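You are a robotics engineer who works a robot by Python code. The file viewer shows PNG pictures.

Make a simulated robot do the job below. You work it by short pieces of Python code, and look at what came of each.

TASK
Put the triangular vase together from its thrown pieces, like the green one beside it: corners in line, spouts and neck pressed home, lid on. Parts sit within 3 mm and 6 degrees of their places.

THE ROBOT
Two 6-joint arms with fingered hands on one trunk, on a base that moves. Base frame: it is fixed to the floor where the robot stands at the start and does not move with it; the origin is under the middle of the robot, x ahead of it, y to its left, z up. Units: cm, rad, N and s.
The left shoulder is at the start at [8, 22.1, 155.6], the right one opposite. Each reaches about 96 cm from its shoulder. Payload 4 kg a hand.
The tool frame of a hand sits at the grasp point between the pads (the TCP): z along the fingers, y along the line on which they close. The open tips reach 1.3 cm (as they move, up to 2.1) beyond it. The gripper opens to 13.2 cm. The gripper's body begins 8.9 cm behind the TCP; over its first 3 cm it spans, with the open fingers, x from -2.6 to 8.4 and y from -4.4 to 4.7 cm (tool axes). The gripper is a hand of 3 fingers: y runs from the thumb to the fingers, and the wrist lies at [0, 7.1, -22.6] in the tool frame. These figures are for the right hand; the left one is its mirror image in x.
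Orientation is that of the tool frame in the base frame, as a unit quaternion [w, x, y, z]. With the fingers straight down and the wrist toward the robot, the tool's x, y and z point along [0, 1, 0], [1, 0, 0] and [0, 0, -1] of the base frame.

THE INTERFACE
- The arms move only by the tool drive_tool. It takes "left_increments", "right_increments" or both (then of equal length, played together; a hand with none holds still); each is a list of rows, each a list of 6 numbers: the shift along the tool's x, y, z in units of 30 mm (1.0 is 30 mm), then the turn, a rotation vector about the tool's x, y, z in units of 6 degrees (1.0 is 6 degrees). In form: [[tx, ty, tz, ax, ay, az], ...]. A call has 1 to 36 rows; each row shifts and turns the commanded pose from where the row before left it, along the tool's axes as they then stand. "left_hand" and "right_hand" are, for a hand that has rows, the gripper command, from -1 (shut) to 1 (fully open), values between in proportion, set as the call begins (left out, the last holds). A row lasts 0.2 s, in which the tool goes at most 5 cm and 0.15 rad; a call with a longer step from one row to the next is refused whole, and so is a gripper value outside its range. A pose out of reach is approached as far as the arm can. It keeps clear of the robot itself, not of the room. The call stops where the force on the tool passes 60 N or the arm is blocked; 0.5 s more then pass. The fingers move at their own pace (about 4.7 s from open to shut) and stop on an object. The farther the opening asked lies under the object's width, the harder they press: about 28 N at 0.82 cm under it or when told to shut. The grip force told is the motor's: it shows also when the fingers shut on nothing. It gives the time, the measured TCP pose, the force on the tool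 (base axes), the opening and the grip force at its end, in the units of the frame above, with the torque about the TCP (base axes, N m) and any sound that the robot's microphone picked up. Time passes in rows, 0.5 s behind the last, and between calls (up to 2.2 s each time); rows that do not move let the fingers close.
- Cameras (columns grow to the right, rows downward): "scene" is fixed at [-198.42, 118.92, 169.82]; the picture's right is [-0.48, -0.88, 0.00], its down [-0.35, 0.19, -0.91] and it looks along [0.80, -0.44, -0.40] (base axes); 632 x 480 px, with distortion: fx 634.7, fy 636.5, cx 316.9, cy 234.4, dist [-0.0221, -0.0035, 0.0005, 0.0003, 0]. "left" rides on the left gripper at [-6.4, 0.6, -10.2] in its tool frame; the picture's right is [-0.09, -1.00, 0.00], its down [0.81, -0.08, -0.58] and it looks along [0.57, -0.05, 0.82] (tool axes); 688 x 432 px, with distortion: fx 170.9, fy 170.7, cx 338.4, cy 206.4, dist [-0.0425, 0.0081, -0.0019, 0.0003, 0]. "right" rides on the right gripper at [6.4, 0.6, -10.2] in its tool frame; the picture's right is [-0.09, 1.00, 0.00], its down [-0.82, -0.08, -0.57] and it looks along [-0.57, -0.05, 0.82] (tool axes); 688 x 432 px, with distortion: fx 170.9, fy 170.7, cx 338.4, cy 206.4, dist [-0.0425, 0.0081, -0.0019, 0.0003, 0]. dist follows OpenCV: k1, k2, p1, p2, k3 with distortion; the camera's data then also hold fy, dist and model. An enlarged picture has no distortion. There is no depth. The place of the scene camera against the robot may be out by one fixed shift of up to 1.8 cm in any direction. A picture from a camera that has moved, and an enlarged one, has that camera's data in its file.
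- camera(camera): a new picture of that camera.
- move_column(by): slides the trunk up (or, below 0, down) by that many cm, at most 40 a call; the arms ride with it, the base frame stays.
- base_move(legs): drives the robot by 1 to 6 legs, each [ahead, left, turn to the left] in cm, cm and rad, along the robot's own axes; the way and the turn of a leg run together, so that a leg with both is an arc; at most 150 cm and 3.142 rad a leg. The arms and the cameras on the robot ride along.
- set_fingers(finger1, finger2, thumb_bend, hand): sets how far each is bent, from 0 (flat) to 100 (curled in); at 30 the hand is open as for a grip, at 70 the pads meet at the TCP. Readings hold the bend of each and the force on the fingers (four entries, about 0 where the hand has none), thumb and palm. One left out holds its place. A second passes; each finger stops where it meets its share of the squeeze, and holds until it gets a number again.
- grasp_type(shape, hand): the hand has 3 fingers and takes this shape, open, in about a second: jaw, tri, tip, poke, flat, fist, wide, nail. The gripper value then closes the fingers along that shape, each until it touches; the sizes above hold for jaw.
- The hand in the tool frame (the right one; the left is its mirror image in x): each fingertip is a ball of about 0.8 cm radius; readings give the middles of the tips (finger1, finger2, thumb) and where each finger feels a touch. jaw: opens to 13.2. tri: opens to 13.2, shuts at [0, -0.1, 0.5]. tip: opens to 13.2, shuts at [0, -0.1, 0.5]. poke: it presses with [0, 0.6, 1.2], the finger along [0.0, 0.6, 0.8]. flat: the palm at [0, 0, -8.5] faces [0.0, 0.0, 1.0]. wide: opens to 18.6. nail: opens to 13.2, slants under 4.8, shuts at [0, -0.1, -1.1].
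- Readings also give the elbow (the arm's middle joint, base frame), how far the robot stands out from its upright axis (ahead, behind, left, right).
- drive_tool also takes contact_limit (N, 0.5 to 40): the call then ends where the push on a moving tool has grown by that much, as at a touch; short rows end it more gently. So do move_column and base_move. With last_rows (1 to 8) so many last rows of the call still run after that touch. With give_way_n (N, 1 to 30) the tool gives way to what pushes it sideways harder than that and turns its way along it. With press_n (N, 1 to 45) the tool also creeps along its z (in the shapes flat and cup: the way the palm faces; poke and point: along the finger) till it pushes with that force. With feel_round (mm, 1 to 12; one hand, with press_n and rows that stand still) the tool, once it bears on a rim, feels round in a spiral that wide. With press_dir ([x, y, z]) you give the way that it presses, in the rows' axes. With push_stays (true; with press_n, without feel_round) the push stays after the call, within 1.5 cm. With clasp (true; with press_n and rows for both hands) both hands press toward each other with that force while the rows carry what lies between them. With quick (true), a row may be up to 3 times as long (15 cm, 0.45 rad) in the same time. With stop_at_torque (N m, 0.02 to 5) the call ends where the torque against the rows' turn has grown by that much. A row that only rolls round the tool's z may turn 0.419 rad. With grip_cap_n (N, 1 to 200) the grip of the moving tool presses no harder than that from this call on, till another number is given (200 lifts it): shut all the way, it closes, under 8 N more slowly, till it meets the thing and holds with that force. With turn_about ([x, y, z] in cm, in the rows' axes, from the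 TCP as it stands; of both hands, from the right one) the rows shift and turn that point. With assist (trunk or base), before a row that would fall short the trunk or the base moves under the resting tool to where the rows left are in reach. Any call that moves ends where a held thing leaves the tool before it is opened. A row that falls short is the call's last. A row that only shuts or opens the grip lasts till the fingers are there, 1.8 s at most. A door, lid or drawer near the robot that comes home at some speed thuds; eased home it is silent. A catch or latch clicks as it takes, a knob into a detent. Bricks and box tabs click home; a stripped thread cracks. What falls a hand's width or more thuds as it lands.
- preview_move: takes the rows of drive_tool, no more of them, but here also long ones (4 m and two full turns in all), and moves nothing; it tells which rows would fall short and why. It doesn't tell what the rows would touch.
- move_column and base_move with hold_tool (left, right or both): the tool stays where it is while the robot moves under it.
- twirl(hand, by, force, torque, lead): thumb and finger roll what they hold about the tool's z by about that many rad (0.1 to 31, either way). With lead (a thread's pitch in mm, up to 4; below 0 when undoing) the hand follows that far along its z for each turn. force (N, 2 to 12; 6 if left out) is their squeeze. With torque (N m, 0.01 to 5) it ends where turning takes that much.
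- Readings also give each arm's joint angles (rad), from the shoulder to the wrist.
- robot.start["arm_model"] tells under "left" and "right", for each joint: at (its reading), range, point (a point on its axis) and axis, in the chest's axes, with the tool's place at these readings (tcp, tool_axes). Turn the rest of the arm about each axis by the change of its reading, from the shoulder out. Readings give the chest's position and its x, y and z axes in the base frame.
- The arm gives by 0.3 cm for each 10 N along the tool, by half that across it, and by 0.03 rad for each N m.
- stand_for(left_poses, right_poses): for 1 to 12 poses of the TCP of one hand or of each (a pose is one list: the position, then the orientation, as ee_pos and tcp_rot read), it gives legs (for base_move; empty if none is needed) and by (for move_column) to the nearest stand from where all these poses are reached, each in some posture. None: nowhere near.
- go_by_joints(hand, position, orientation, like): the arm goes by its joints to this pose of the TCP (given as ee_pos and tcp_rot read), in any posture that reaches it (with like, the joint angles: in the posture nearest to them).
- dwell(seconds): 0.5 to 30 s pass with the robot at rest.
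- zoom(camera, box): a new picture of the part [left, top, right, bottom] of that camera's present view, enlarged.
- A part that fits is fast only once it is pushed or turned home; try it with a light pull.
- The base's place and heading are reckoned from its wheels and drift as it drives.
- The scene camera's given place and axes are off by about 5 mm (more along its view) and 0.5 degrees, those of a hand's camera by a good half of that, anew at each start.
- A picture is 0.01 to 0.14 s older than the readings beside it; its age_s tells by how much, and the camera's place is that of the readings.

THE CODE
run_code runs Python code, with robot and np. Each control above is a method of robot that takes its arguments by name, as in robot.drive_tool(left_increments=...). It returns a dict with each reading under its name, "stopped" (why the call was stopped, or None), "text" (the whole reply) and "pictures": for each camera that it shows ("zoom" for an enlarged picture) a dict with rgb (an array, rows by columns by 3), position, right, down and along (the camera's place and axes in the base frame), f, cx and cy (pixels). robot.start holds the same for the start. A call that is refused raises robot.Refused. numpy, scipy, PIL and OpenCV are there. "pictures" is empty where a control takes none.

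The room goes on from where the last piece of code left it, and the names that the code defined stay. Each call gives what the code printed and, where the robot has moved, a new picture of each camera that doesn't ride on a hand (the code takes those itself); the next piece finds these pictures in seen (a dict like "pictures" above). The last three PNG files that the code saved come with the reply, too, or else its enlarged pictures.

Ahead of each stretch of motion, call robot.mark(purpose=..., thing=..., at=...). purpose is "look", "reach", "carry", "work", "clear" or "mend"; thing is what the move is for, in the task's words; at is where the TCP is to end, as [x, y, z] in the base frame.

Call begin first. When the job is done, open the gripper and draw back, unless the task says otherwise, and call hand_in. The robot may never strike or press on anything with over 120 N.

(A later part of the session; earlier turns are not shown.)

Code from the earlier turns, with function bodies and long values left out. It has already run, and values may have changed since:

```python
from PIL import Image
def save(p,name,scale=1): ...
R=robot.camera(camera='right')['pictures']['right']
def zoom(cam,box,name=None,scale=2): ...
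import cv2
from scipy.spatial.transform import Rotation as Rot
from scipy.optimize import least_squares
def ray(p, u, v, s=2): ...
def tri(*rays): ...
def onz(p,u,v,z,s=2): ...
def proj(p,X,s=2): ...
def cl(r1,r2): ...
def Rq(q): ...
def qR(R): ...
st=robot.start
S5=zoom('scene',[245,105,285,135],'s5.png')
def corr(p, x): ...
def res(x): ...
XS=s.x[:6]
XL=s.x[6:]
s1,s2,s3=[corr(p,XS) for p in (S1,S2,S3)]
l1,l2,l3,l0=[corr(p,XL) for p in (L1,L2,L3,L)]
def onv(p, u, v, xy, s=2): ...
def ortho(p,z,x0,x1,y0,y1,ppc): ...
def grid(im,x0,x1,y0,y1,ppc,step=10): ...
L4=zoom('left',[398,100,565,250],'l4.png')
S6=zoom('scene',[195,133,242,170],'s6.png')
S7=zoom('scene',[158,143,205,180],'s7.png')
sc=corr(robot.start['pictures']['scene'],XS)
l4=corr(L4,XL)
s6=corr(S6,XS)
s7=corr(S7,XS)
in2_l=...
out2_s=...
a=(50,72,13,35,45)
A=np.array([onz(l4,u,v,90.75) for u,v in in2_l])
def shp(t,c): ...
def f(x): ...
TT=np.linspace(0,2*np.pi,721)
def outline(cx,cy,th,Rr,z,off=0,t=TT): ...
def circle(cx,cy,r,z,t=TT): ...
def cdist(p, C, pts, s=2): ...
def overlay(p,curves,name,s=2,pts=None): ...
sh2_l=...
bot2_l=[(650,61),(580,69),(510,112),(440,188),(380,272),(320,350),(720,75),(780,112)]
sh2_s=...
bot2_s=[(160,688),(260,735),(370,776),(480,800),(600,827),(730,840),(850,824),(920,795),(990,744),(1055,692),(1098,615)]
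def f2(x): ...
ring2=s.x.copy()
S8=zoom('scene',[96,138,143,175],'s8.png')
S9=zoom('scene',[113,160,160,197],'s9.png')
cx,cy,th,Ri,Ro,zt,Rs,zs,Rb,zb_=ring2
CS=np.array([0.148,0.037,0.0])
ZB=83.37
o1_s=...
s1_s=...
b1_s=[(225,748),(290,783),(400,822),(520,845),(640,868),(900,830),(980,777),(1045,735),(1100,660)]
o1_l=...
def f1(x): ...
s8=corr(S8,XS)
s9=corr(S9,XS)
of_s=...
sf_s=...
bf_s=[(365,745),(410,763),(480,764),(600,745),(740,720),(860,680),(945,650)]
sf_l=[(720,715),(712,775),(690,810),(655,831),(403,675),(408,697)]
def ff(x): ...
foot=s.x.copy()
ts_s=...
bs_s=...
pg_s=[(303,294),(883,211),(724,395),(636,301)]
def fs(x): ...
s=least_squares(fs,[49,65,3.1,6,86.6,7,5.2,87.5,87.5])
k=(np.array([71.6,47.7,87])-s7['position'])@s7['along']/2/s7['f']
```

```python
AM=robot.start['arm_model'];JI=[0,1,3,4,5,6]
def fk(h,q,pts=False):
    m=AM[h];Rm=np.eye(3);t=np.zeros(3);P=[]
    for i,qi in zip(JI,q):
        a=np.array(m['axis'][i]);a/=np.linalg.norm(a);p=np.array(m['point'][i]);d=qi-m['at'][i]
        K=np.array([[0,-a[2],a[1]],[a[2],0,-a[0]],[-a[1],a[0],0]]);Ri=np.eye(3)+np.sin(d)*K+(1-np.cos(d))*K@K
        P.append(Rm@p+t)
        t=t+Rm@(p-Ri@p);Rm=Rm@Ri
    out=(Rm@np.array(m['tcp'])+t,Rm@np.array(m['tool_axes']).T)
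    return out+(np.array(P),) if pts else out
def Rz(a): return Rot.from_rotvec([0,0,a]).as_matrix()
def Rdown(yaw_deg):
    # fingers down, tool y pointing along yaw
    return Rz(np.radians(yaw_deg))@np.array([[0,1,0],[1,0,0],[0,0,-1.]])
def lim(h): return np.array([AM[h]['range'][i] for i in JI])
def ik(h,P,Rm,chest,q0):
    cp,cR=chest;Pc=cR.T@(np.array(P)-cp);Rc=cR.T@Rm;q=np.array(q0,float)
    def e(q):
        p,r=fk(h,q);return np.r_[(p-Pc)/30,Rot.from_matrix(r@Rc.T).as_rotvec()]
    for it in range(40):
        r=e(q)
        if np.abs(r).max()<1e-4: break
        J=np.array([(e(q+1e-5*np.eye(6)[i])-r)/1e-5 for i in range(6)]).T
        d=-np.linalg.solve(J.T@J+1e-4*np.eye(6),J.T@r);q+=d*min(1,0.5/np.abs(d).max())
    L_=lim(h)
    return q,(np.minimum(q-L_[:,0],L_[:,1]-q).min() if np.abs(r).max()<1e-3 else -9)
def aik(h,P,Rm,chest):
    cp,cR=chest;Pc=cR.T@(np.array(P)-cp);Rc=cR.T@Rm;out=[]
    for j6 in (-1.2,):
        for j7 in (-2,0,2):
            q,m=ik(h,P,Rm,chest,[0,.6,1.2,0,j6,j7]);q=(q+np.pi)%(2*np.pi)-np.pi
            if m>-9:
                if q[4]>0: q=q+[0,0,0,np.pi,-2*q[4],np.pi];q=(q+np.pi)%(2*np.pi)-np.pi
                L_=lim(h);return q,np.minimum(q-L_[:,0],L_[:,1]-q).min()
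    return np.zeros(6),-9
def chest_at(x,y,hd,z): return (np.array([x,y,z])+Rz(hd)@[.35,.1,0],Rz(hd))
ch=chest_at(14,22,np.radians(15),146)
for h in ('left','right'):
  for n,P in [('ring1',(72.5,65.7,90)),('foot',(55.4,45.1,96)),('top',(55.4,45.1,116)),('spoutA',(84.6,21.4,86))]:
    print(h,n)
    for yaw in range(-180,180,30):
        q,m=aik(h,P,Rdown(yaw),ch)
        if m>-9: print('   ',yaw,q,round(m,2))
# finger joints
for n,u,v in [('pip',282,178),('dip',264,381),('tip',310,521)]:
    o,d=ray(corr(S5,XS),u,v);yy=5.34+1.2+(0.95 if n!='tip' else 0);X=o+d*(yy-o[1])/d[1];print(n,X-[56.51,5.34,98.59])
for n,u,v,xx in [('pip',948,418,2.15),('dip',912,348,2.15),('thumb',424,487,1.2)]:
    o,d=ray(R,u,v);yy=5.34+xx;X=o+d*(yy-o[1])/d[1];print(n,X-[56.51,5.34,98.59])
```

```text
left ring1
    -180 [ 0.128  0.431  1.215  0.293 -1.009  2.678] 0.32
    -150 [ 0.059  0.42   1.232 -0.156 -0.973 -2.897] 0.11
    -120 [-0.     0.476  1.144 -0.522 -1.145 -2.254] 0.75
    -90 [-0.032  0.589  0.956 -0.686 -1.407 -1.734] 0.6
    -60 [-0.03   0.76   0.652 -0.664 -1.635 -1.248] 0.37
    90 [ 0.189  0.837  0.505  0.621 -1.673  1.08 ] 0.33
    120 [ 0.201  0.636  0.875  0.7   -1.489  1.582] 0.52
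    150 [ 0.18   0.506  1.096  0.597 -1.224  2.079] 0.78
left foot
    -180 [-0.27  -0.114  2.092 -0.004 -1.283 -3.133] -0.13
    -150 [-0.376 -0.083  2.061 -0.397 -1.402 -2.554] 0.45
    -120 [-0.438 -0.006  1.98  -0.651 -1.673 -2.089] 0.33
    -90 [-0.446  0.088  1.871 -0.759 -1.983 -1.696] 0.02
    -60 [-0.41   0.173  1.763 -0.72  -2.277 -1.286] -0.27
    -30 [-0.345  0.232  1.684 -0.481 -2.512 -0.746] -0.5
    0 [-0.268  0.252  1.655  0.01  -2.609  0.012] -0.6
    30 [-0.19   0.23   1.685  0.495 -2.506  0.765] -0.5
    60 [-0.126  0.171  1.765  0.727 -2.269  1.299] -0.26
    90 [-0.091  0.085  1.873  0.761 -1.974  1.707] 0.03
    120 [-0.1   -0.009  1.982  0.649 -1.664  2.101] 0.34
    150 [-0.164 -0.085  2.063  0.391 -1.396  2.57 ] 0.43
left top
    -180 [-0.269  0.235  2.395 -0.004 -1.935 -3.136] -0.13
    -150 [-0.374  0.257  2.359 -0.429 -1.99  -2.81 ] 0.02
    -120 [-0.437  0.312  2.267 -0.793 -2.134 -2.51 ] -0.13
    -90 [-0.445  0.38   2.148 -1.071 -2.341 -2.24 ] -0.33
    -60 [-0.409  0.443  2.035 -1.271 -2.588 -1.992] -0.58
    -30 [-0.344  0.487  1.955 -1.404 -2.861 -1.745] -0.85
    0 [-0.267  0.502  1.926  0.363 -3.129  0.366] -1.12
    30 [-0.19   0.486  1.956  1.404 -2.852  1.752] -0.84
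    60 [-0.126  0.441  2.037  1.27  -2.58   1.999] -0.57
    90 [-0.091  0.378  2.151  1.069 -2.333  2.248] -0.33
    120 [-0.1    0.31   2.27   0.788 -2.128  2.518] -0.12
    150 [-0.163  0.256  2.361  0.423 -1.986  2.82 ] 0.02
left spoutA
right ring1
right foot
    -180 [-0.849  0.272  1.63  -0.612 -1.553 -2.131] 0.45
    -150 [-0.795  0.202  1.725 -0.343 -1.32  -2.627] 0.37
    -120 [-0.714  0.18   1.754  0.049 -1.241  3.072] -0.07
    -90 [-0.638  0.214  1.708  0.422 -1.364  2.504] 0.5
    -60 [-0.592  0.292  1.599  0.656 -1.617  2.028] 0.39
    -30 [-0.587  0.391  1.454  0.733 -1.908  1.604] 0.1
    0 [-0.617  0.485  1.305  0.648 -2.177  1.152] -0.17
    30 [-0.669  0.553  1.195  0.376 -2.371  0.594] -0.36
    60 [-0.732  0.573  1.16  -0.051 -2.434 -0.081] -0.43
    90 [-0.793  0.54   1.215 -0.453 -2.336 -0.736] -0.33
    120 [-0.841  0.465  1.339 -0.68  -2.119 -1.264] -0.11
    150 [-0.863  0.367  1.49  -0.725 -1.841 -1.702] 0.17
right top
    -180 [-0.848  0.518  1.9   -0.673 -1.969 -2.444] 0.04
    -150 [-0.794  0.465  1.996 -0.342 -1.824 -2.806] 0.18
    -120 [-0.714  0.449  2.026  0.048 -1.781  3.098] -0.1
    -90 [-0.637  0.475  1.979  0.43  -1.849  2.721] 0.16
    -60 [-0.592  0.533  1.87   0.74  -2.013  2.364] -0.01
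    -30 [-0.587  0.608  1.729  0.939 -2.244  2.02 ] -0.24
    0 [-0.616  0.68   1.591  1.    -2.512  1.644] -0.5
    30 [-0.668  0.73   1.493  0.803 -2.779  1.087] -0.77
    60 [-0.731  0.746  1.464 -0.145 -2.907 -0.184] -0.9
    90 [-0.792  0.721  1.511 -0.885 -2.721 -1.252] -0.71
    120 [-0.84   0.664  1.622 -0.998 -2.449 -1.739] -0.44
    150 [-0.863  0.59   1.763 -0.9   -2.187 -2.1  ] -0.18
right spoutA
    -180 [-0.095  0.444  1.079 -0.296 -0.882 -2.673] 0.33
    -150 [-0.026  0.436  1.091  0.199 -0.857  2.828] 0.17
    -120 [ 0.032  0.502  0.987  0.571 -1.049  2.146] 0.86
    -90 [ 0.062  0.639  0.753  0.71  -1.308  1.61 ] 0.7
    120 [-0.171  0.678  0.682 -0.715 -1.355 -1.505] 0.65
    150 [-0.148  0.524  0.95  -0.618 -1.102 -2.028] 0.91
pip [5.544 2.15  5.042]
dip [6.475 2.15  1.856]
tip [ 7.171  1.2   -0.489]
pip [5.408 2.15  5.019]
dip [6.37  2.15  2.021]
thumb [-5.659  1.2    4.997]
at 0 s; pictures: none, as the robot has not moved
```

```python
def axr(a,d):
    a=np.array(a,float);a/=np.linalg.norm(a);K=np.array([[0,-a[2],a[1]],[a[2],0,-a[0]],[-a[1],a[0],0]]);return np.eye(3)+np.sin(d)*K+(1-np.cos(d))*K@K
wrap=lambda a:(a+np.pi)%(2*np.pi)-np.pi
KM={}
for h in AM:
    p,r,P=fk(h,np.zeros(6),True);m=AM[h]
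    # axes at zero
    Rm=np.eye(3);ax=[]
    for i in JI:
        ax.append(Rm@np.array(m['axis'][i]));Rm=Rm@axr(m['axis'][i],-m['at'][i])
    KM[h]=dict(P=P,ax=np.array(ax),R0=r,w=r.T@(P[4]-p));print(h,P,np.array(ax),KM[h]['w'],r)
```

```text
left [[  7.41   21.95   10.42 ]
 [  7.45   21.96    0.06 ]
 [ 11.374  21.986 -37.42 ]
 [  7.617  22.    -48.382]
 [  7.698  22.018 -71.635]
 [  7.73   22.02  -78.632]] [[-0.004 -0.001  1.   ]
 [ 0.    -1.    -0.001]
 [ 0.    -1.    -0.001]
 [-0.004 -0.001  1.   ]
 [ 0.    -1.    -0.001]
 [-0.004 -0.001  1.   ]] [  0.007   7.069 -22.56 ] [[ 0.     0.764  0.646]
 [ 1.    -0.001  0.001]
 [ 0.001  0.646 -0.764]]
right [[  7.41  -22.22   10.38 ]
 [  7.45  -22.212   0.02 ]
 [ 11.382 -22.181 -37.466]
 [  7.631 -22.176 -48.424]
 [  7.705 -22.156 -71.679]
 [  7.727 -22.153 -78.681]] [[ 0.004  0.001 -1.   ]
 [ 0.    -1.    -0.001]
 [ 0.    -1.    -0.001]
 [ 0.003  0.001 -1.   ]
 [ 0.    -1.    -0.001]
 [ 0.004  0.001 -1.   ]] [  0.002   7.075 -22.558] [[-0.     0.764  0.646]
 [ 1.    -0.001  0.001]
 [ 0.001  0.646 -0.764]]
at 0 s; pictures: none, as the robot has not moved
```

```python
import math
TIL=np.array([[1,0,0.0035],[0,1,0.0008],[-0.0035,-0.0008,1.]])  # model -> upright
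def cik(h,P,Rm,chest):
    cp,cR=chest;K=KM[h];Pc=cR.T@(np.array(P)-cp);Rc=cR.T@Rm
    W=TIL@(Pc+Rc@K['w']-K['P'][1]);Rc=TIL@Rc@K['R0'].T@TIL.T
    u=TIL@(K['P'][2]-K['P'][1]);v=TIL@(K['P'][4]-K['P'][2])
    a=math.hypot(u[0],u[2]);b=math.hypot(v[0],v[2]);au=math.atan2(u[0],-u[2]);av=math.atan2(v[0],-v[2])
    q1=math.atan2(W[1],W[0]);r=math.hypot(W[0],W[1]);D=math.hypot(r,W[2]);c=(D*D-a*a-b*b)/(2*a*b)
    if c>1: return np.zeros(6),-(D-a-b)/10-0.3
    e=math.acos(c);q3=e+au-av;q2=math.atan2(r,-W[2])-math.atan2(b*math.sin(e),a+b*math.cos(e))-au
    M=(axr([0,0,1],q1)@axr([0,-1,0],q2+q3)).T@Rc
    be=math.acos(np.clip(M[2,2],-1,1));al=math.atan2(M[1,2],M[0,2]);ga=math.atan2(M[2,1],-M[2,0])
    sg=1 if h=='left' else -1
    q=np.array([sg*q1,q2,q3,sg*al,-be,sg*ga]);L_=lim(h);L_[2,0]=0.35
    return q,np.minimum(q-L_[:,0],L_[:,1]-q).min()
def chest_of(r): return (np.array(r['chest position']),np.array(r['chest axes']).T)
print(cik('right',st['right_ee_pos'],Rq(st['right_tcp_rot']),chest_of(st)),st['right_joint angles'])
print(cik('left',st['left_ee_pos'],Rq(st['left_tcp_rot']),chest_of(st)),st['left_joint angles'])
F=foot[:2];THF=134.5
pegs=[np.r_[F+5.23*np.array([np.cos(np.radians(THF+120*k)),np.sin(np.radians(THF+120*k))]),107] for k in range(3)]
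def evalstand(x,verbose=False):
    ch=chest_at(*x);tot=[]
    for n,P,th,zp_ in [('ring1',(72.56,65.7,89.5),177.2,100),('ring2',(62.16,24.76,89),171.3,106),('shd',(50.05,64.57,85.5),179.9,109.5)]:
        best=[]
        for h in ('left','right'):
            pk=[(cik(h,P,Rdown(th+120*k),ch),th+120*k) for k in range(3)];pl=[(cik(h,np.r_[F,zp_],Rdown(THF+120*k),ch),THF+120*k) for k in range(3)]
            for (a,ya) in pk:
                for (b,yb) in pl:
                    if a[0][5]*b[0][5]>=0: best.append((round(min(a[1],b[1]),2),h,ya,yb))
        best.sort(reverse=True);tot.append(best[0][0])
        if verbose: print(n,best[:3])
    for n,P in [('A',(84.6,21.4,85.5)),('B',(81.7,50.8,85.5)),('C',(71.6,47.7,85.5)),('neck',(76.8,36.6,87)),('lid',(79,26.7,86))]:
        best=[]
        for h in ('left','right'):
            pk=max((round(cik(h,P,Rdown(y),ch)[1],2),y) for y in range(120,271,15));pl=max((round(cik(h,np.r_[F,115],Rdown(y),ch)[1],2),y) for y in range(120,271,15))
            best.append((min(pk[0],pl[0]),h,pk,pl))
        best.sort(reverse=True);tot.append(best[0][0])
        if verbose: print(n,best)
    return min(tot)
out=[]
for bx in (4,8,12,16):
  for by in (15,25,32,40):
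    for hd in (0,8,15):
      for z in (146,151,155.6):
        out.append((evalstand((bx,by,np.radians(hd),z)),bx,by,hd,z))
out.sort(reverse=True);print(out[:25])
evalstand((out[0][1],out[0][2],np.radians(out[0][3]),out[0][4]),True)
```

```text
(array([-0.459,  0.787,  0.577,  0.317, -1.99 ,  0.494]), np.float64(0.01681104772776809)) [-0.459, 0.757, 0.0, 0.642, 0.321, -2.021, 0.506]
(array([ 0.002,  0.656,  0.95 ,  0.002, -1.804, -0.003]), np.float64(0.20270339136012216)) [0.0, 0.641, 0.0, 0.988, 0.0, -1.824, 0.0]
[(np.float64(0.16), 16, 40, 15, 151), (np.float64(0.16), 16, 32, 8, 151), (np.float64(0.14), 16, 40, 8, 151), (np.float64(0.14), 16, 25, 8, 151), (np.float64(0.13), 16, 25, 15, 151), (np.float64(0.12), 16, 32, 15, 151), (np.float64(0.12), 16, 15, 8, 151), (np.float64(0.1), 16, 32, 15, 146), (np.float64(0.09), 16, 32, 8, 146), (np.float64(0.09), 12, 40, 8, 146), (np.float64(0.08), 16, 32, 0, 151), (np.float64(0.07), 16, 25, 0, 151), (np.float64(0.07), 16, 15, 0, 151), (np.float64(0.07), 12, 40, 15, 146), (np.float64(0.07), 12, 25, 8, 146), (np.float64(0.06), 16, 40, 0, 151), (np.float64(0.06), 16, 25, 15, 146), (np.float64(0.06), 12, 32, 8, 146), (np.float64(0.05), 16, 40, 15, 146), (np.float64(0.05), 12, 15, 8, 146), (np.float64(0.04), 16, 15, 15, 146), (np.float64(0.04), 12, 32, 0, 146), (np.float64(0.04), 12, 25, 0, 146), (np.float64(0.03), 16, 25, 8, 146), (np.float64(0.02), 16, 40, 15, 155.6)]
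ring1 [(np.float64(0.23), 'left', 417.2, 134.5), (np.float64(0.04), 'right', 177.2, 134.5), (np.float64(-0.0), 'left', 177.2, 134.5)]
ring2 [(np.float64(0.2), 'left', 411.3, 134.5), (np.float64(0.11), 'right', 291.3, 254.5), (np.float64(-0.09), 'right', 171.3, 134.5)]
shd [(np.float64(0.24), 'right', 299.9, 254.5), (np.float64(0.05), 'right', 419.9, 254.5), (np.float64(0.03), 'left', 419.9, 134.5)]
A [(np.float64(0.16), 'right', (np.float64(0.68), 150), (np.float64(0.16), 255)), (-1.46, 'left', (-1.46, 150), (np.float64(0.22), 180))]
B [(np.float64(0.16), 'right', (np.float64(0.41), 240), (np.float64(0.16), 255)), (-0.31, 'left', (-0.31, 165), (np.float64(0.22), 180))]
C [(np.float64(0.22), 'left', (np.float64(0.69), 195), (np.float64(0.22), 180)), (np.float64(0.16), 'right', (np.float64(0.9), 255), (np.float64(0.16), 255))]
neck [(np.float64(0.19), 'left', (np.float64(0.19), 165), (np.float64(0.22), 180)), (np.float64(0.16), 'right', (np.float64(0.86), 150), (np.float64(0.16), 255))]
lid [(np.float64(0.16), 'right', (np.float64(0.85), 135), (np.float64(0.16), 255)), (-0.79, 'left', (-0.79, 150), (np.float64(0.22), 180))]
at 0 s; pictures: none, as the robot has not moved
```

```python
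print('base front',onz(R,560,290,25),onz(R,520,170,25),onz(R,305,170,25),onz(R,440,133,25),onz(R,480,358,25))
def piece(h,P,pk_y,Ps,pl_y,ch,par=None):
    pk=[(cik(h,P,Rdown(y),ch),y) for y in pk_y];pl=[]
    for y in pl_y:
        rs=[cik(h,Q,Rdown(y),ch) for Q in Ps];pl.append(((rs[0][0],min(r[1] for r in rs)),y))
    best=[(-9,)]
    for a,ya in pk:
        for b,yb in pl:
            if a[0][5]*b[0][5]>=0 and (par is None or abs(wrap(np.radians(3*(ya-yb-par))))<0.1): best.append((round(float(min(a[1],b[1])),2),h,round(ya,1),round(yb,1),round(float(a[1]),2),round(float(b[1]),2)))
    return max(best)
YY=list(range(120,281,10))
def ev(x,z1,z2):
    c1=chest_at(*x,z1);c2=chest_at(*x,z2);o={}
    K=(-2,-1,0,1,2);ply=[THF+60*k for k in (-1,0,1,2,3)]
    o['ring1']=piece('left',(72.56,65.7,89.5),[177.2+60*k for k in K],[np.r_[F,100],np.r_[F,96]],ply,c1,177.2-THF)
    o['ring2']=piece('right',(62.16,24.76,89),[171.3+60*k for k in K],[np.r_[F,107],np.r_[F,102]],ply,c1,171.3-THF)
    o['shd']=piece('left',(50.05,64.57,85.5),[179.9+60*k for k in K],[np.r_[F,110],np.r_[F,105]],ply,c1,179.9-THF)
    o['A']=piece('right',(84.6,21.4,85.5),YY,[pegs[2]+[0,0,2],pegs[2]+[0,0,7]],YY,c1)
    o['B']=max(piece(h,(81.7,50.8,85.5),YY,[pegs[0]+[0,0,2],pegs[0]+[0,0,7]],YY,c1) for h in AM)
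    o['C']=piece('left',(71.6,47.7,85.5),YY,[pegs[1]+[0,0,2],pegs[1]+[0,0,7]],YY,c1)
    o['neck']=max(piece(h,(76.8,36.6,87),YY,[np.r_[F,111],np.r_[F,116]],[172.5,216.5],c2) for h in AM)
    o['lid']=piece('right',(79,26.7,86),YY,[np.r_[F,114],np.r_[F,119]],YY,c2)
    return min(v[0] for v in o.values()),o
out=[]
for bx in (8,11,14,17):
  for by in (24,29,34,39):
    for hd in (5,15,22):
      for z in (146,150):
        m,o=ev((bx,by,np.radians(hd)),z,z+6);out.append((m,bx,by,hd,z,o))
out.sort(key=lambda t:-t[0])
for o in out[:10]: print(o)
```

```text
base front [26.649 -8.385 25.   ] [25.197 15.97  25.   ] [-19.679  21.043  25.   ] [11.536 23.552 25.   ] [ -0.563 -23.907  25.   ]
(0.19, 11, 39, 22, 150, {'ring1': (0.34, 'left', 237.2, 194.5, 0.34, 0.53), 'ring2': (0.28, 'right', 111.3, 194.5, 0.42, 0.28), 'shd': (0.36, 'left', 239.9, 194.5, 0.71, 0.36), 'A': (0.23, 'right', 160, 190, 0.42, 0.23), 'B': (0.19, 'right', 190, 200, 0.36, 0.19), 'C': (0.28, 'left', 150, 120, 0.28, 0.28), 'neck': (0.19, 'right', 180, 172.5, 0.38, 0.19), 'lid': (0.21, 'right', 270, 250, 0.24, 0.21)})
(0.17, 14, 39, 15, 150, {'ring1': (0.56, 'left', 237.2, 194.5, 0.74, 0.56), 'ring2': (0.32, 'right', 111.3, 194.5, 0.39, 0.32), 'shd': (0.29, 'left', 239.9, 194.5, 0.7, 0.29), 'A': (0.23, 'right', 160, 190, 0.46, 0.23), 'B': (0.19, 'right', 240, 260, 0.28, 0.19), 'C': (0.24, 'left', 240, 180, 0.32, 0.24), 'neck': (0.17, 'right', 180, 172.5, 0.44, 0.17), 'lid': (0.22, 'right', 270, 250, 0.32, 0.22)})
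(0.17, 17, 39, 5, 150, {'ring1': (0.45, 'left', 237.2, 194.5, 0.73, 0.45), 'ring2': (0.35, 'right', 111.3, 194.5, 0.35, 0.35), 'shd': (0.23, 'left', 239.9, 194.5, 0.68, 0.23), 'A': (0.24, 'right', 260, 250, 0.27, 0.24), 'B': (0.19, 'right', 200, 200, 0.21, 0.19), 'C': (0.2, 'left', 280, 170, 0.26, 0.2), 'neck': (0.17, 'right', 190, 172.5, 0.2, 0.17), 'lid': (0.23, 'right', 270, 250, 0.26, 0.23)})
(0.16, 17, 29, 22, 150, {'ring1': (0.35, 'left', 237.2, 194.5, 0.73, 0.35), 'ring2': (0.2, 'right', 111.3, 194.5, 0.2, 0.33), 'shd': (0.29, 'left', 179.9, 134.5, 0.4, 0.29), 'A': (0.25, 'right', 280, 260, 0.51, 0.25), 'B': (0.23, 'right', 250, 270, 0.24, 0.23), 'C': (0.21, 'left', 270, 190, 0.26, 0.21), 'neck': (0.16, 'right', 200, 216.5, 0.16, 0.16), 'lid': (0.23, 'right', 180, 210, 0.42, 0.23)})
(0.14, 14, 39, 22, 150, {'ring1': (0.55, 'left', 237.2, 194.5, 0.58, 0.55), 'ring2': (0.24, 'right', 111.3, 194.5, 0.41, 0.24), 'shd': (0.32, 'left', 239.9, 194.5, 0.7, 0.32), 'A': (0.2, 'right', 160, 190, 0.4, 0.2), 'B': (0.14, 'right', 270, 260, 0.27, 0.14), 'C': (0.27, 'left', 220, 180, 0.29, 0.27), 'neck': (0.16, 'right', 180, 172.5, 0.4, 0.16), 'lid': (0.16, 'right', 280, 260, 0.4, 0.16)})
(0.14, 17, 39, 15, 150, {'ring1': (0.53, 'left', 237.2, 194.5, 0.76, 0.53), 'ring2': (0.26, 'right', 111.3, 194.5, 0.37, 0.26), 'shd': (0.26, 'left', 239.9, 194.5, 0.7, 0.26), 'A': (0.21, 'right', 280, 250, 0.37, 0.21), 'B': (0.16, 'right', 270, 260, 0.27, 0.16), 'C': (0.23, 'left', 150, 120, 0.26, 0.23), 'neck': (0.14, 'right', 190, 172.5, 0.17, 0.14), 'lid': (0.18, 'right', 280, 260, 0.46, 0.18)})
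(0.13, 14, 34, 22, 150, {'ring1': (0.45, 'left', 237.2, 194.5, 0.58, 0.45), 'ring2': (0.31, 'right', 111.3, 194.5, 0.31, 0.35), 'shd': (0.33, 'left', 239.9, 194.5, 0.79, 0.33), 'A': (0.22, 'right', 280, 250, 0.32, 0.22), 'B': (0.21, 'right', 200, 210, 0.29, 0.21), 'C': (0.24, 'left', 150, 130, 0.45, 0.24), 'neck': (0.13, 'right', 190, 172.5, 0.27, 0.13), 'lid': (0.23, 'right', 180, 200, 0.24, 0.23)})
(0.12, 14, 39, 5, 150, {'ring1': (0.52, 'left', 237.2, 194.5, 0.76, 0.52), 'ring2': (0.3, 'right', 111.3, 194.5, 0.38, 0.3), 'shd': (0.26, 'left', 239.9, 194.5, 0.72, 0.26), 'A': (0.26, 'right', 230, 250, 0.31, 0.26), 'B': (0.12, 'left', 210, 190, 0.17, 0.12), 'C': (0.22, 'left', 150, 120, 0.27, 0.22), 'neck': (0.21, 'right', 180, 172.5, 0.5, 0.21), 'lid': (0.25, 'right', 240, 250, 0.31, 0.25)})
(0.12, 17, 34, 15, 150, {'ring1': (0.48, 'left', 237.2, 194.5, 0.82, 0.48), 'ring2': (0.28, 'right', 111.3, 194.5, 0.28, 0.37), 'shd': (0.29, 'left', 239.9, 194.5, 0.76, 0.29), 'A': (0.23, 'right', 170, 200, 0.33, 0.23), 'B': (0.21, 'right', 200, 210, 0.34, 0.21), 'C': (0.21, 'left', 280, 180, 0.3, 0.21), 'neck': (0.12, 'right', 190, 172.5, 0.33, 0.12), 'lid': (0.23, 'right', 280, 260, 0.44, 0.23)})
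(0.11, 8, 34, 22, 146, {'ring1': (0.28, 'left', 237.2, 194.5, 0.28, 0.37), 'ring2': (0.27, 'right', 111.3, 194.5, 0.27, 0.27), 'shd': (0.28, 'left', 239.9, 194.5, 0.7, 0.28), 'A': (0.18, 'right', 170, 190, 0.25, 0.18), 'B': (0.12, 'right', 220, 250, 0.12, 0.12), 'C': (0.21, 'left', 210, 190, 0.21, 0.21), 'neck': (0.11, 'right', 190, 172.5, 0.17, 0.11), 'lid': (0.15, 'right', 270, 250, 0.28, 0.15)})
at 0 s; pictures: none, as the robot has not moved
```

```python
nv=np.array([.966,.259]);tv=np.array([-.259,.966])
for n,X in [('wallfloor',onz(R,505,392,0)),('wallfloor2',onz(R,765,310,0)),('scene wall',onz(sc,290,272,0,1)),('scene wall2',onz(sc,425,345,0,1)),('stool leg',onz(R,290,120,0)),('stool2',onz(R,238,177,0)),
  ('green front',onz(s2,1100,325,82.1)),('green r',onz(R,1045,228,82.1)),('green l',onz(l0,708,40,82.1)),('shelf back',onz(sc,72,322,0,1))]:
    print(n,X,X[:2]@nv,X[:2]@tv)
for x in [(13,37,17),(13,38,17),(12,38,20),(13.5,38,15)]:
    m,o=ev((x[0],x[1],np.radians(x[2])),150,155);print(x,m,o)
    print(piece('right',(71.6,47.7,85.5),YY,[pegs[1]+[0,0,2],pegs[1]+[0,0,7]],YY,chest_at(x[0],x[1],np.radians(x[2]),150)))
save(robot.start['pictures']['scene'],'sc.png',2)
```

```text
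wallfloor [-14.172 -49.099   0.   ] -26.406955009305033 -43.75898944369727
wallfloor2 [ 81.673 -26.77    0.   ] 71.96240191971403 -47.01271840334189
scene wall [ 93.476 -25.13    0.   ] 83.78904231525561 -48.48587071409572
scene wall2 [ -2.672 -47.866   0.   ] -14.978650401153013 -45.546782355457914
stool leg [-38.977  33.728   0.   ] -28.916454009702072 42.676586440263975
stool2 [-62.322  24.296   0.   ] -53.91054570241774 39.61137470346475
green front [82.687  8.018 82.1  ] 81.9524962011895 -13.670252085870802
green r [82.911  6.602 82.1  ] 81.80173365830349 -15.095898858070212
green l [83.143  7.682 82.1  ] 82.30612772005452 -14.112809217679454
shelf back [96.903 94.585  0.   ] 118.10565533563938 66.2712653117343
(13, 37, 17) 0.15 {'ring1': (0.52, 'left', 237.2, 194.5, 0.65, 0.52), 'ring2': (0.34, 'right', 111.3, 194.5, 0.36, 0.34), 'shd': (0.32, 'left', 239.9, 194.5, 0.74, 0.32), 'A': (0.24, 'right', 260, 250, 0.29, 0.24), 'B': (0.2, 'right', 230, 260, 0.23, 0.2), 'C': (0.24, 'left', 230, 180, 0.34, 0.24), 'neck': (0.15, 'right', 190, 172.5, 0.18, 0.15), 'lid': (0.21, 'right', 280, 250, 0.25, 0.21)}
(0.13, 'right', 280, 250, 0.68, 0.13)
(13, 38, 17) 0.15 {'ring1': (0.54, 'left', 237.2, 194.5, 0.64, 0.54), 'ring2': (0.33, 'right', 111.3, 194.5, 0.38, 0.33), 'shd': (0.32, 'left', 239.9, 194.5, 0.72, 0.32), 'A': (0.23, 'right', 260, 250, 0.29, 0.23), 'B': (0.19, 'right', 240, 260, 0.21, 0.19), 'C': (0.26, 'left', 230, 180, 0.31, 0.26), 'neck': (0.15, 'right', 190, 172.5, 0.15, 0.15), 'lid': (0.2, 'right', 280, 250, 0.25, 0.2)}
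(0.12, 'right', 200, 180, 0.21, 0.12)
(12, 38, 20) 0.15 {'ring1': (0.5, 'left', 237.2, 194.5, 0.5, 0.52), 'ring2': (0.31, 'right', 111.3, 194.5, 0.39, 0.31), 'shd': (0.34, 'left', 239.9, 194.5, 0.72, 0.34), 'A': (0.23, 'right', 160, 190, 0.46, 0.23), 'B': (0.19, 'right', 190, 200, 0.32, 0.19), 'C': (0.26, 'left', 150, 120, 0.38, 0.26), 'neck': (0.15, 'right', 180, 172.5, 0.41, 0.15), 'lid': (0.19, 'right', 280, 250, 0.25, 0.19)}
(0.11, 'right', 200, 180, 0.19, 0.11)
(13.5, 38, 15) 0.15 {'ring1': (0.55, 'left', 237.2, 194.5, 0.72, 0.55), 'ring2': (0.33, 'right', 111.3, 194.5, 0.37, 0.33), 'shd': (0.3, 'left', 239.9, 194.5, 0.72, 0.3), 'A': (0.24, 'right', 160, 190, 0.49, 0.24), 'B': (0.2, 'right', 230, 260, 0.24, 0.2), 'C': (0.24, 'left', 240, 180, 0.31, 0.24), 'neck': (0.15, 'right', 190, 172.5, 0.16, 0.15), 'lid': (0.21, 'right', 280, 250, 0.24, 0.21)}
(0.13, 'right', 280, 250, 0.68, 0.13)
at 0 s; pictures: sc.png
```

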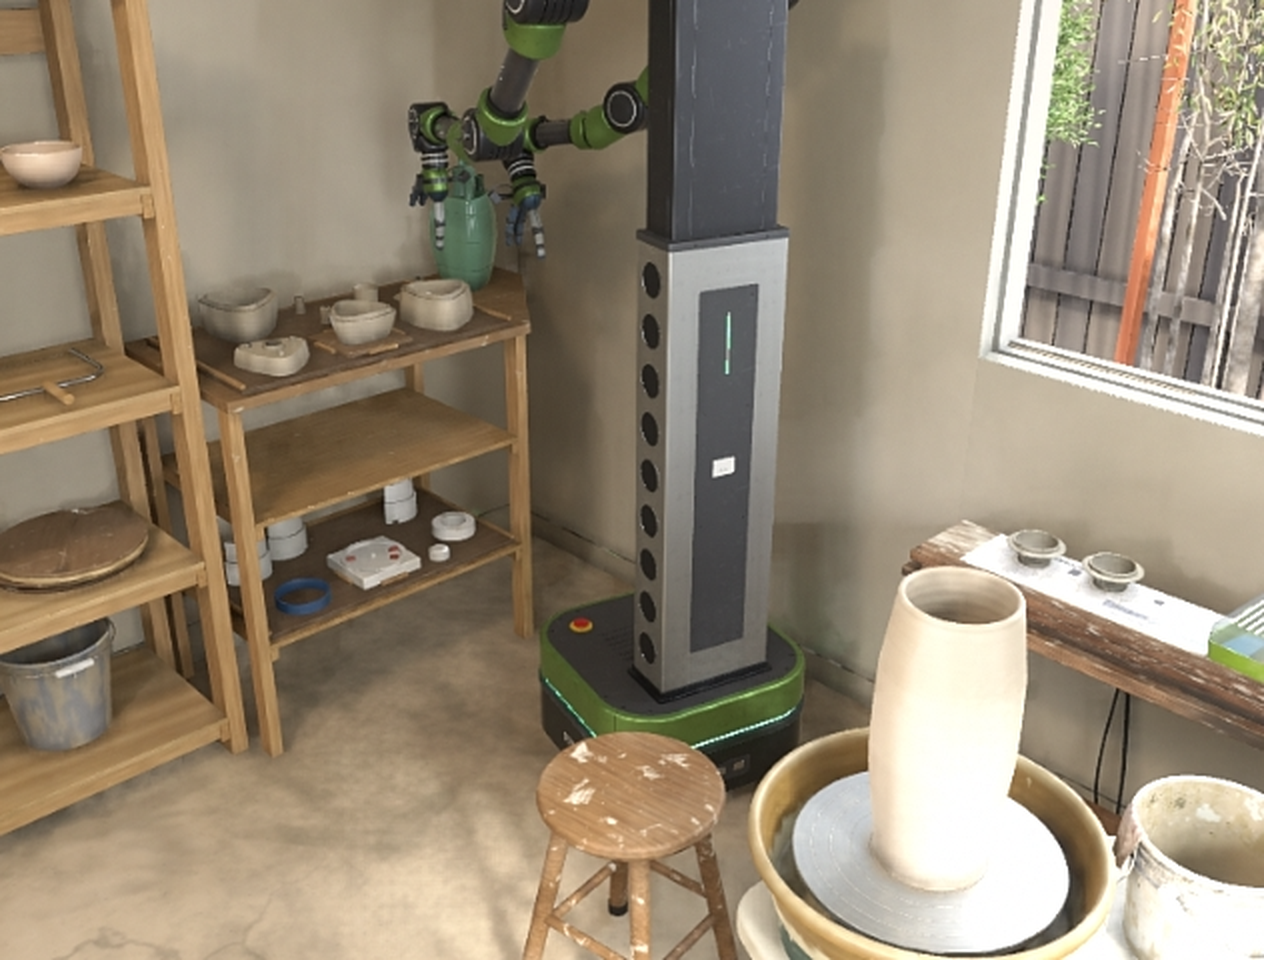

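```python
last=robot.start
def pose(h,r=None):
    r=r or last; return np.array(r[h+'_ee_pos'],float),Rq(r[h+'_tcp_rot'])
def joints(h): return np.array(last[h+'_joint angles'])[JI]
def rows_of(poses):
    out=[]
    for (p0,r0),(p1,r1) in zip(poses[:-1],poses[1:]):
        out.append([float(v) for v in np.r_[r0.T@(p1-p0)/3,Rot.from_matrix(r0.T@r1).as_rotvec()/np.radians(6)]])
    return out
def orth(M):
    U,_,Vt=np.linalg.svd(M);return U@Vt
def retime(dense,v=3.5,w=0.12,ramp=3,n=None):
    P=np.array([d[0] for d in dense]);RR=Rot.from_matrix([d[1] for d in dense])
    ds=np.maximum(np.linalg.norm(np.diff(P,axis=0),axis=1)/v,(RR[:-1].inv()*RR[1:]).magnitude()/w)+1e-9
    S=np.r_[0,np.cumsum(ds)]
    if n is None:
        n=1
        while True:
            k=np.arange(n);prof=np.minimum(1,np.minimum(k+1,n-k)/(ramp+1))
            if prof.sum()>=S[-1]: break
            n+=1
    k=np.arange(n);prof=np.minimum(1,np.minimum(k+1,n-k)/(ramp+1));s=np.clip(np.r_[0,np.cumsum(prof)]/prof.sum()*S[-1],0,S[-1])
    from scipy.spatial.transform import Slerp
    Rs=Slerp(S,RR)(s).as_matrix()
    return [(np.array([np.interp(si,S,P[:,j]) for j in range(3)]),Ri) for si,Ri in zip(s,Rs)]
def jpath(h,P,Rm,start=None,N=60):
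    ch=chest_of(last);p0,r0=start or pose(h)
    q0=cik(h,p0,r0,ch)[0];q1,m=cik(h,P,Rm,ch)
    def W(q):
        p,r=fk(h,q);return ch[0]+ch[1]@p,orth(ch[1]@r)
    a,b=W(q0),W(q1);out=[]
    e0=Rot.from_matrix(r0@a[1].T).as_rotvec();e1=Rot.from_matrix(Rm@b[1].T).as_rotvec()
    for s in np.linspace(0,1,N):
        p,r=W(q0+(q1-q0)*s);out.append((p+(1-s)*(p0-a[0])+s*(np.array(P)-b[0]),Rot.from_rotvec((1-s)*e0+s*e1).as_matrix()@r))
    return out
def handpts(h,p,r,wide=False):
    s=1 if h=='right' else -1;y=11 if wide else 8.3
    return p+np.array([[2,y,1],[-2,y,1],[0,-y,1],[8.4*s,0,-10],[-4*s,0,-11],[0,7,-22.6]])@r.T
def brief(r,hs=('left','right')):
    print('t',r['time'],'stopped',r['stopped'])
    for h in hs:
        p,Rm=pose(h,r)
        print(' ',h,p,'yaw %.2f'%(np.degrees(np.arctan2(Rm[1,1],Rm[0,1]))%360),'z',Rm[:,2],'F',r[h+'_ft_force'],'T',r[h+'_torque'],'gap',r[h+'_finger_gap'],'grip',r[h+'_gripper_force'],'\n     q',np.array(r[h+'_joint angles'])[JI],'tips',r[h+'_fingertips'],'ff',r[h+'_finger forces'])
    ex={k:v for k,v in r.items() if k not in robot.start}
    if ex: print('  extra',ex)
dl=jpath('left',[64,10,109],Rdown(220.2));dr=jpath('right',[47,-17,106],Rdown(94.3))
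n=max(len(retime(dl,w=.135)),len(retime(dr)))-1
pl,pr=retime(dl,w=.135,n=n),retime(dr,n=n)
ch=chest_of(last)
for a,b in zip(pl,pr):
    A=handpts('left',*a);B=handpts('right',*b)
    print(a[0],b[0],'green %.1f'%np.hypot(*(np.r_[A,B][:,:2]-[88.6,7.4]).T).min(),'between %.1f'%np.linalg.norm(A[:,None]-B[None],axis=2).min(),'wall %.1f'%((B[:,:2]@tv).min()+46),'zmin %.1f'%np.r_[A,B][:,2].min(),'m %.2f %.2f'%(cik('left',*a,ch)[1],cik('right',*b,ch)[1]))
print(robot.preview_move(left_increments=rows_of(pl),right_increments=rows_of(pr))['text'])
```

```text
[ 72.85  22.14 102.49] [56.51  5.34 98.59] green 15.0 between 11.8 wall 32.4 zmin 97.6 m 0.20 0.02
[ 72.962  21.785 102.596] [56.702  5.233 98.512] green 14.5 between 11.7 wall 32.4 zmin 97.4 m 0.21 0.02
[ 73.158  21.073 102.808] [57.072  5.013 98.369] green 13.5 between 11.5 wall 32.0 zmin 97.1 m 0.21 0.02
[ 73.376  20.004 103.127] [57.575  4.664 98.199] green 12.2 between 11.1 wall 31.3 zmin 96.7 m 0.23 0.01
[ 73.527  18.591 103.544] [58.145  4.157 98.047] green 10.9 between 10.7 wall 30.4 zmin 96.1 m 0.24 0.01
[ 73.522  17.21  103.945] [58.597  3.597 97.976] green 10.3 between 10.4 wall 29.5 zmin 95.7 m 0.26 0.01
[ 73.371  15.882 104.324] [58.922  2.976 97.98 ] green 9.9 between 10.3 wall 28.7 zmin 95.4 m 0.27 0.01
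[ 73.083  14.624 104.676] [59.115  2.286 98.054] green 9.5 between 10.4 wall 27.8 zmin 95.2 m 0.29 0.01
[ 72.671  13.456 105.   ] [59.17   1.518 98.195] green 9.9 between 10.7 wall 26.9 zmin 95.2 m 0.30 0.01
[ 72.15   12.394 105.294] [59.081  0.662 98.4  ] green 11.1 between 11.5 wall 26.1 zmin 95.2 m 0.32 0.01
[ 71.537  11.451 105.562] [58.844 -0.29  98.665] green 12.6 between 10.5 wall 25.2 zmin 95.3 m 0.33 0.00
[ 70.849  10.64  105.807] [58.457 -1.348 98.991] green 14.5 between 9.7 wall 24.4 zmin 95.6 m 0.35 0.00
[ 70.106   9.969 106.037] [57.917 -2.519 99.379] green 16.4 between 8.8 wall 23.5 zmin 96.0 m 0.36 0.00
[ 69.326   9.444 106.261] [57.22  -3.81  99.832] green 18.4 between 8.0 wall 22.1 zmin 96.5 m 0.38 -0.00
[ 68.528   9.069 106.489] [ 56.363  -5.226 100.357] green 19.2 between 7.3 wall 20.4 zmin 97.2 m 0.39 -0.00
[ 67.73    8.844 106.732] [ 55.343  -6.774 100.962] green 19.3 between 6.8 wall 18.7 zmin 98.0 m 0.41 -0.00
[ 66.948   8.765 107.006] [ 54.152  -8.456 101.659] green 19.5 between 6.9 wall 16.9 zmin 99.0 m 0.42 -0.01
[ 66.198   8.827 107.323] [ 52.787 -10.267 102.46 ] green 19.9 between 7.8 wall 15.1 zmin 100.1 m 0.44 -0.01
[ 65.495   9.023 107.7  ] [ 51.235 -12.207 103.383] green 20.1 between 9.7 wall 13.3 zmin 101.4 m 0.45 -0.01
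[ 64.848   9.337 108.152] [ 49.572 -14.172 104.392] green 20.0 between 12.4 wall 11.6 zmin 102.8 m 0.47 -0.01
[ 64.405   9.643 108.548] [ 48.297 -15.603 105.183] green 20.0 between 14.1 wall 10.4 zmin 103.9 m 0.48 -0.01
[ 64.131   9.876 108.843] [ 47.435 -16.538 105.725] green 19.9 between 15.4 wall 9.6 zmin 104.6 m 0.49 -0.01
[ 64.  10. 109.] [ 47. -17. 106.] green 19.9 between 16.0 wall 9.2 zmin 105.0 m 0.49 -0.01
right hand would fall short: row 20 (row 20: joint 5 at its end (1 is at the shoulder); short by 2.1 cm and 0.07 rad; no clear posture reaches the last pose from here; it does with the base 7.1 cm ahead and 7.1 to the left; it does with the tool turned by [0.262, 0.017, 0.0] rad about the base axes; with assist the robot looks for a place from which the rows are in reach)
left fingertips at the last pose, as now bent (base frame): [[57.4, 6.0, 108.6], [59.0, 4.2, 108.6], [69.6, 14.7, 108.7]]
right fingertips at the last pose, as now bent (base frame): [[45.1, -9.9, 105.6], [47.5, -9.7, 105.6], [47.4, -24.6, 105.8]]
at 0 s; pictures: scene
```

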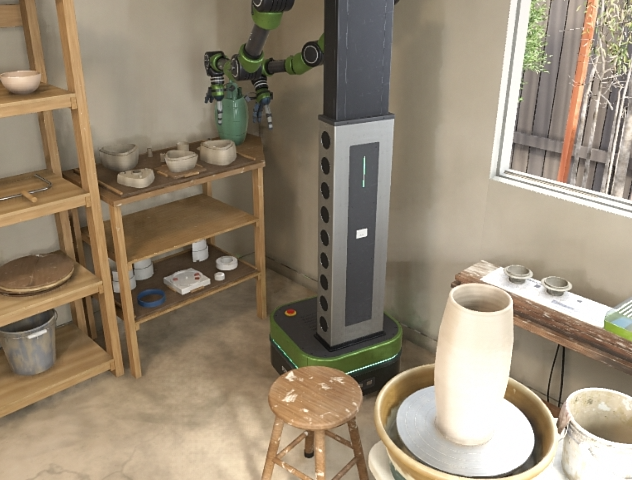

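```python
def bump(d,vec,peak=0.3):
    s=np.linspace(0,1,len(d));w=np.where(s<peak,np.sin(s/peak*np.pi/2),np.cos((s-peak)/(1-peak)*np.pi/2)**2)
    return [(p+wi*np.array(vec),r) for (p,r),wi in zip(d,w)]
dl=bump(jpath('left',[61,18,109],Rdown(220.2)),[-6,3,0],0.33);dr=bump(jpath('right',[48,-16,103],Rdown(100)),[0,-3,0],0.5)
n=max(len(retime(dl,w=.135)),len(retime(dr)))-1
pl,pr=retime(dl,w=.135,n=n),retime(dr,n=n)
for a,b in zip(pl,pr):
    A=handpts('left',*a);B=handpts('right',*b)
    print(a[0],b[0],'green %.1f'%np.hypot(*(np.r_[A,B][:,:2]-[88.6,7.4]).T).min(),'between %.1f'%np.linalg.norm(A[:,None]-B[None],axis=2).min(),'wall %.1f'%((B[:,:2]@tv).min()+46),'zmin %.1f'%np.r_[A,B][:,2].min(),'m %.2f %.2f'%(cik('left',*a,ch)[1],cik('right',*b,ch)[1]))
print(robot.preview_move(left_increments=rows_of(pl),right_increments=rows_of(pr))['text'])
```

```text
[ 72.85  22.14 102.49] [56.51  5.34 98.59] green 15.0 between 11.8 wall 32.4 zmin 97.6 m 0.20 0.02
[ 72.57   22.053 102.588] [56.697  5.133 98.471] green 15.0 between 11.4 wall 32.3 zmin 97.4 m 0.20 0.01
[ 71.986  21.875 102.787] [57.055  4.713 98.25 ] green 14.9 between 10.5 wall 31.7 zmin 97.0 m 0.18 0.01
[ 71.063  21.594 103.091] [57.538  4.066 97.964] green 15.0 between 9.4 wall 30.7 zmin 96.4 m 0.17 0.01
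[ 69.806  21.177 103.496] [58.081  3.177 97.661] green 15.5 between 8.6 wall 29.4 zmin 95.7 m 0.17 0.01
[ 68.595  20.695 103.891] [58.499  2.258 97.445] green 16.4 between 8.8 wall 28.2 zmin 95.1 m 0.17 0.01
[ 67.506  20.134 104.268] [58.787  1.312 97.307] green 17.2 between 9.9 wall 27.0 zmin 94.7 m 0.18 0.01
[ 66.6    19.488 104.62 ] [58.942  0.34  97.24 ] green 17.5 between 11.5 wall 25.8 zmin 94.3 m 0.19 0.01
[ 65.919  18.762 104.943] [58.961 -0.656 97.239] green 18.0 between 12.3 wall 24.8 zmin 94.1 m 0.21 0.02
[ 65.369  18.029 105.234] [58.841 -1.675 97.298] green 18.7 between 11.6 wall 23.7 zmin 94.0 m 0.23 0.03
[ 64.893  17.34  105.497] [58.584 -2.718 97.414] green 19.5 between 11.1 wall 22.8 zmin 94.0 m 0.26 0.04
[ 64.492  16.716 105.735] [58.189 -3.787 97.586] green 20.6 between 10.7 wall 22.0 zmin 94.1 m 0.28 0.05
[ 64.161  16.178 105.956] [57.66  -4.875 97.813] green 21.7 between 10.5 wall 21.2 zmin 94.3 m 0.31 0.06
[ 63.883  15.752 106.169] [56.997 -5.926 98.099] green 22.9 between 10.4 wall 19.9 zmin 94.7 m 0.34 0.07
[ 63.639  15.46  106.387] [56.203 -6.944 98.449] green 24.2 between 10.6 wall 18.6 zmin 95.2 m 0.36 0.08
[ 63.401  15.325 106.623] [55.282 -7.964 98.87 ] green 25.4 between 11.2 wall 17.3 zmin 95.8 m 0.39 0.08
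[ 63.141  15.366 106.894] [54.237 -9.034 99.372] green 25.2 between 12.0 wall 16.1 zmin 96.6 m 0.41 0.09
[ 62.83   15.597 107.216] [ 53.068 -10.213  99.967] green 25.0 between 13.0 wall 14.9 zmin 97.5 m 0.44 0.09
[ 62.441  16.032 107.607] [ 51.774 -11.564 100.671] green 25.0 between 14.4 wall 13.6 zmin 98.6 m 0.46 0.10
[ 61.952  16.671 108.085] [ 50.359 -13.137 101.497] green 25.2 between 16.4 wall 12.2 zmin 99.8 m 0.48 0.10
[ 61.51   17.283 108.511] [ 49.214 -14.492 102.207] green 25.6 between 18.4 wall 11.1 zmin 100.9 m 0.49 0.10
[ 61.177  17.75  108.83 ] [ 48.413 -15.48  102.726] green 25.9 between 20.0 wall 10.3 zmin 101.6 m 0.50 0.10
[ 61.  18. 109.] [ 48. -16. 103.] green 26.1 between 20.9 wall 9.8 zmin 102.0 m 0.50 0.10
every row is in reach
left fingertips at the last pose, as now bent (base frame): [[54.4, 14.0, 108.6], [56.0, 12.2, 108.6], [66.6, 22.8, 108.7]]
right fingertips at the last pose, as now bent (base frame): [[45.3, -9.1, 102.7], [47.7, -8.7, 102.7], [49.1, -23.5, 102.8]]
at 0 s; pictures: scene
```

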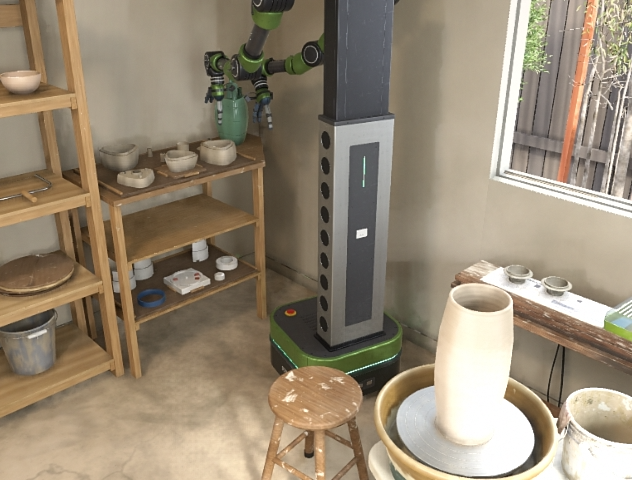

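```python
dl=bump(jpath('left',[61,15.5,109],Rdown(220.2)),[-6,4.5,0],0.36)
n=max(len(retime(dl,w=.135)),len(retime(dr)))-1
pl,pr=retime(dl,w=.135,n=n),retime(dr,n=n)
pv=robot.preview_move(left_increments=rows_of(pl),right_increments=rows_of(pr))['text'];print(pv)
if pv.startswith('every row'):
    robot.mark(purpose='reach',thing='lower ring of the vase',at=[61,15.5,109])
    last=robot.drive_tool(left_increments=rows_of(pl),right_increments=rows_of(pr));brief(last)
    print(last['stands out'],last['chest position'],last['robot x, y, heading'])
    Lb=robot.camera(camera='left')['pictures']['left'];save(Lb,'l.png',2);rLb=last
    Rb_=robot.camera(camera='right')['pictures']['right'];save(Rb_,'r.png',2)
    S10=zoom('scene',[190,65,290,141],'s3.png')
```

```text
every row is in reach
left fingertips at the last pose, as now bent (base frame): [[54.4, 11.6, 108.6], [56.0, 9.7, 108.6], [66.6, 20.3, 108.7]]
right fingertips at the last pose, as now bent (base frame): [[45.3, -9.1, 102.7], [47.7, -8.7, 102.7], [49.1, -23.5, 102.8]]
t 5.8 stopped None
  left [ 60.83  15.44 109.06] yaw 220.10 z [-0.001  0.007 -1.   ] F [-1.4, 0.7, 0.6] T [-0.04, -0.01, -0.01] gap 13.19 grip 0.2 
     q [-0.236  0.33   1.66  -0.55  -1.534 -2.314] tips [[-1.12, 7.42, 0.48], [1.24, 7.29, 0.49], [0.01, -7.57, 0.35]] ff [0.1, 0.0, 0.0, 0.0, 0.1, 0.0]
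  right [ 47.82 -16.09 103.19] yaw 99.76 z [-0.     0.002 -1.   ] F [0.6, -0.3, 0.6] T [-0.01, 0.0, 0.01] gap 13.17 grip 0.0 
     q [-0.325  0.084  1.812 -0.74  -1.915 -1.67 ] tips [[1.2, 7.38, 0.53], [-1.3, 7.45, 0.45], [-0.06, -7.45, 0.34]] ff [0.0, 0.0, 0.0, 0.0, 0.0, 0.0]
  extra {"left joints allow a turn about the tool's z of": [0.698, -0.873], "right joints allow a turn about the tool's z of": [0.175, -1.396]}
[68.1, 29.0, 30.7, 31.2] [0.44, -0.05, 155.5] [0.24, 0.02, -0.001]
at 6 s; pictures: scene, l.png, r.png, s3.png
```

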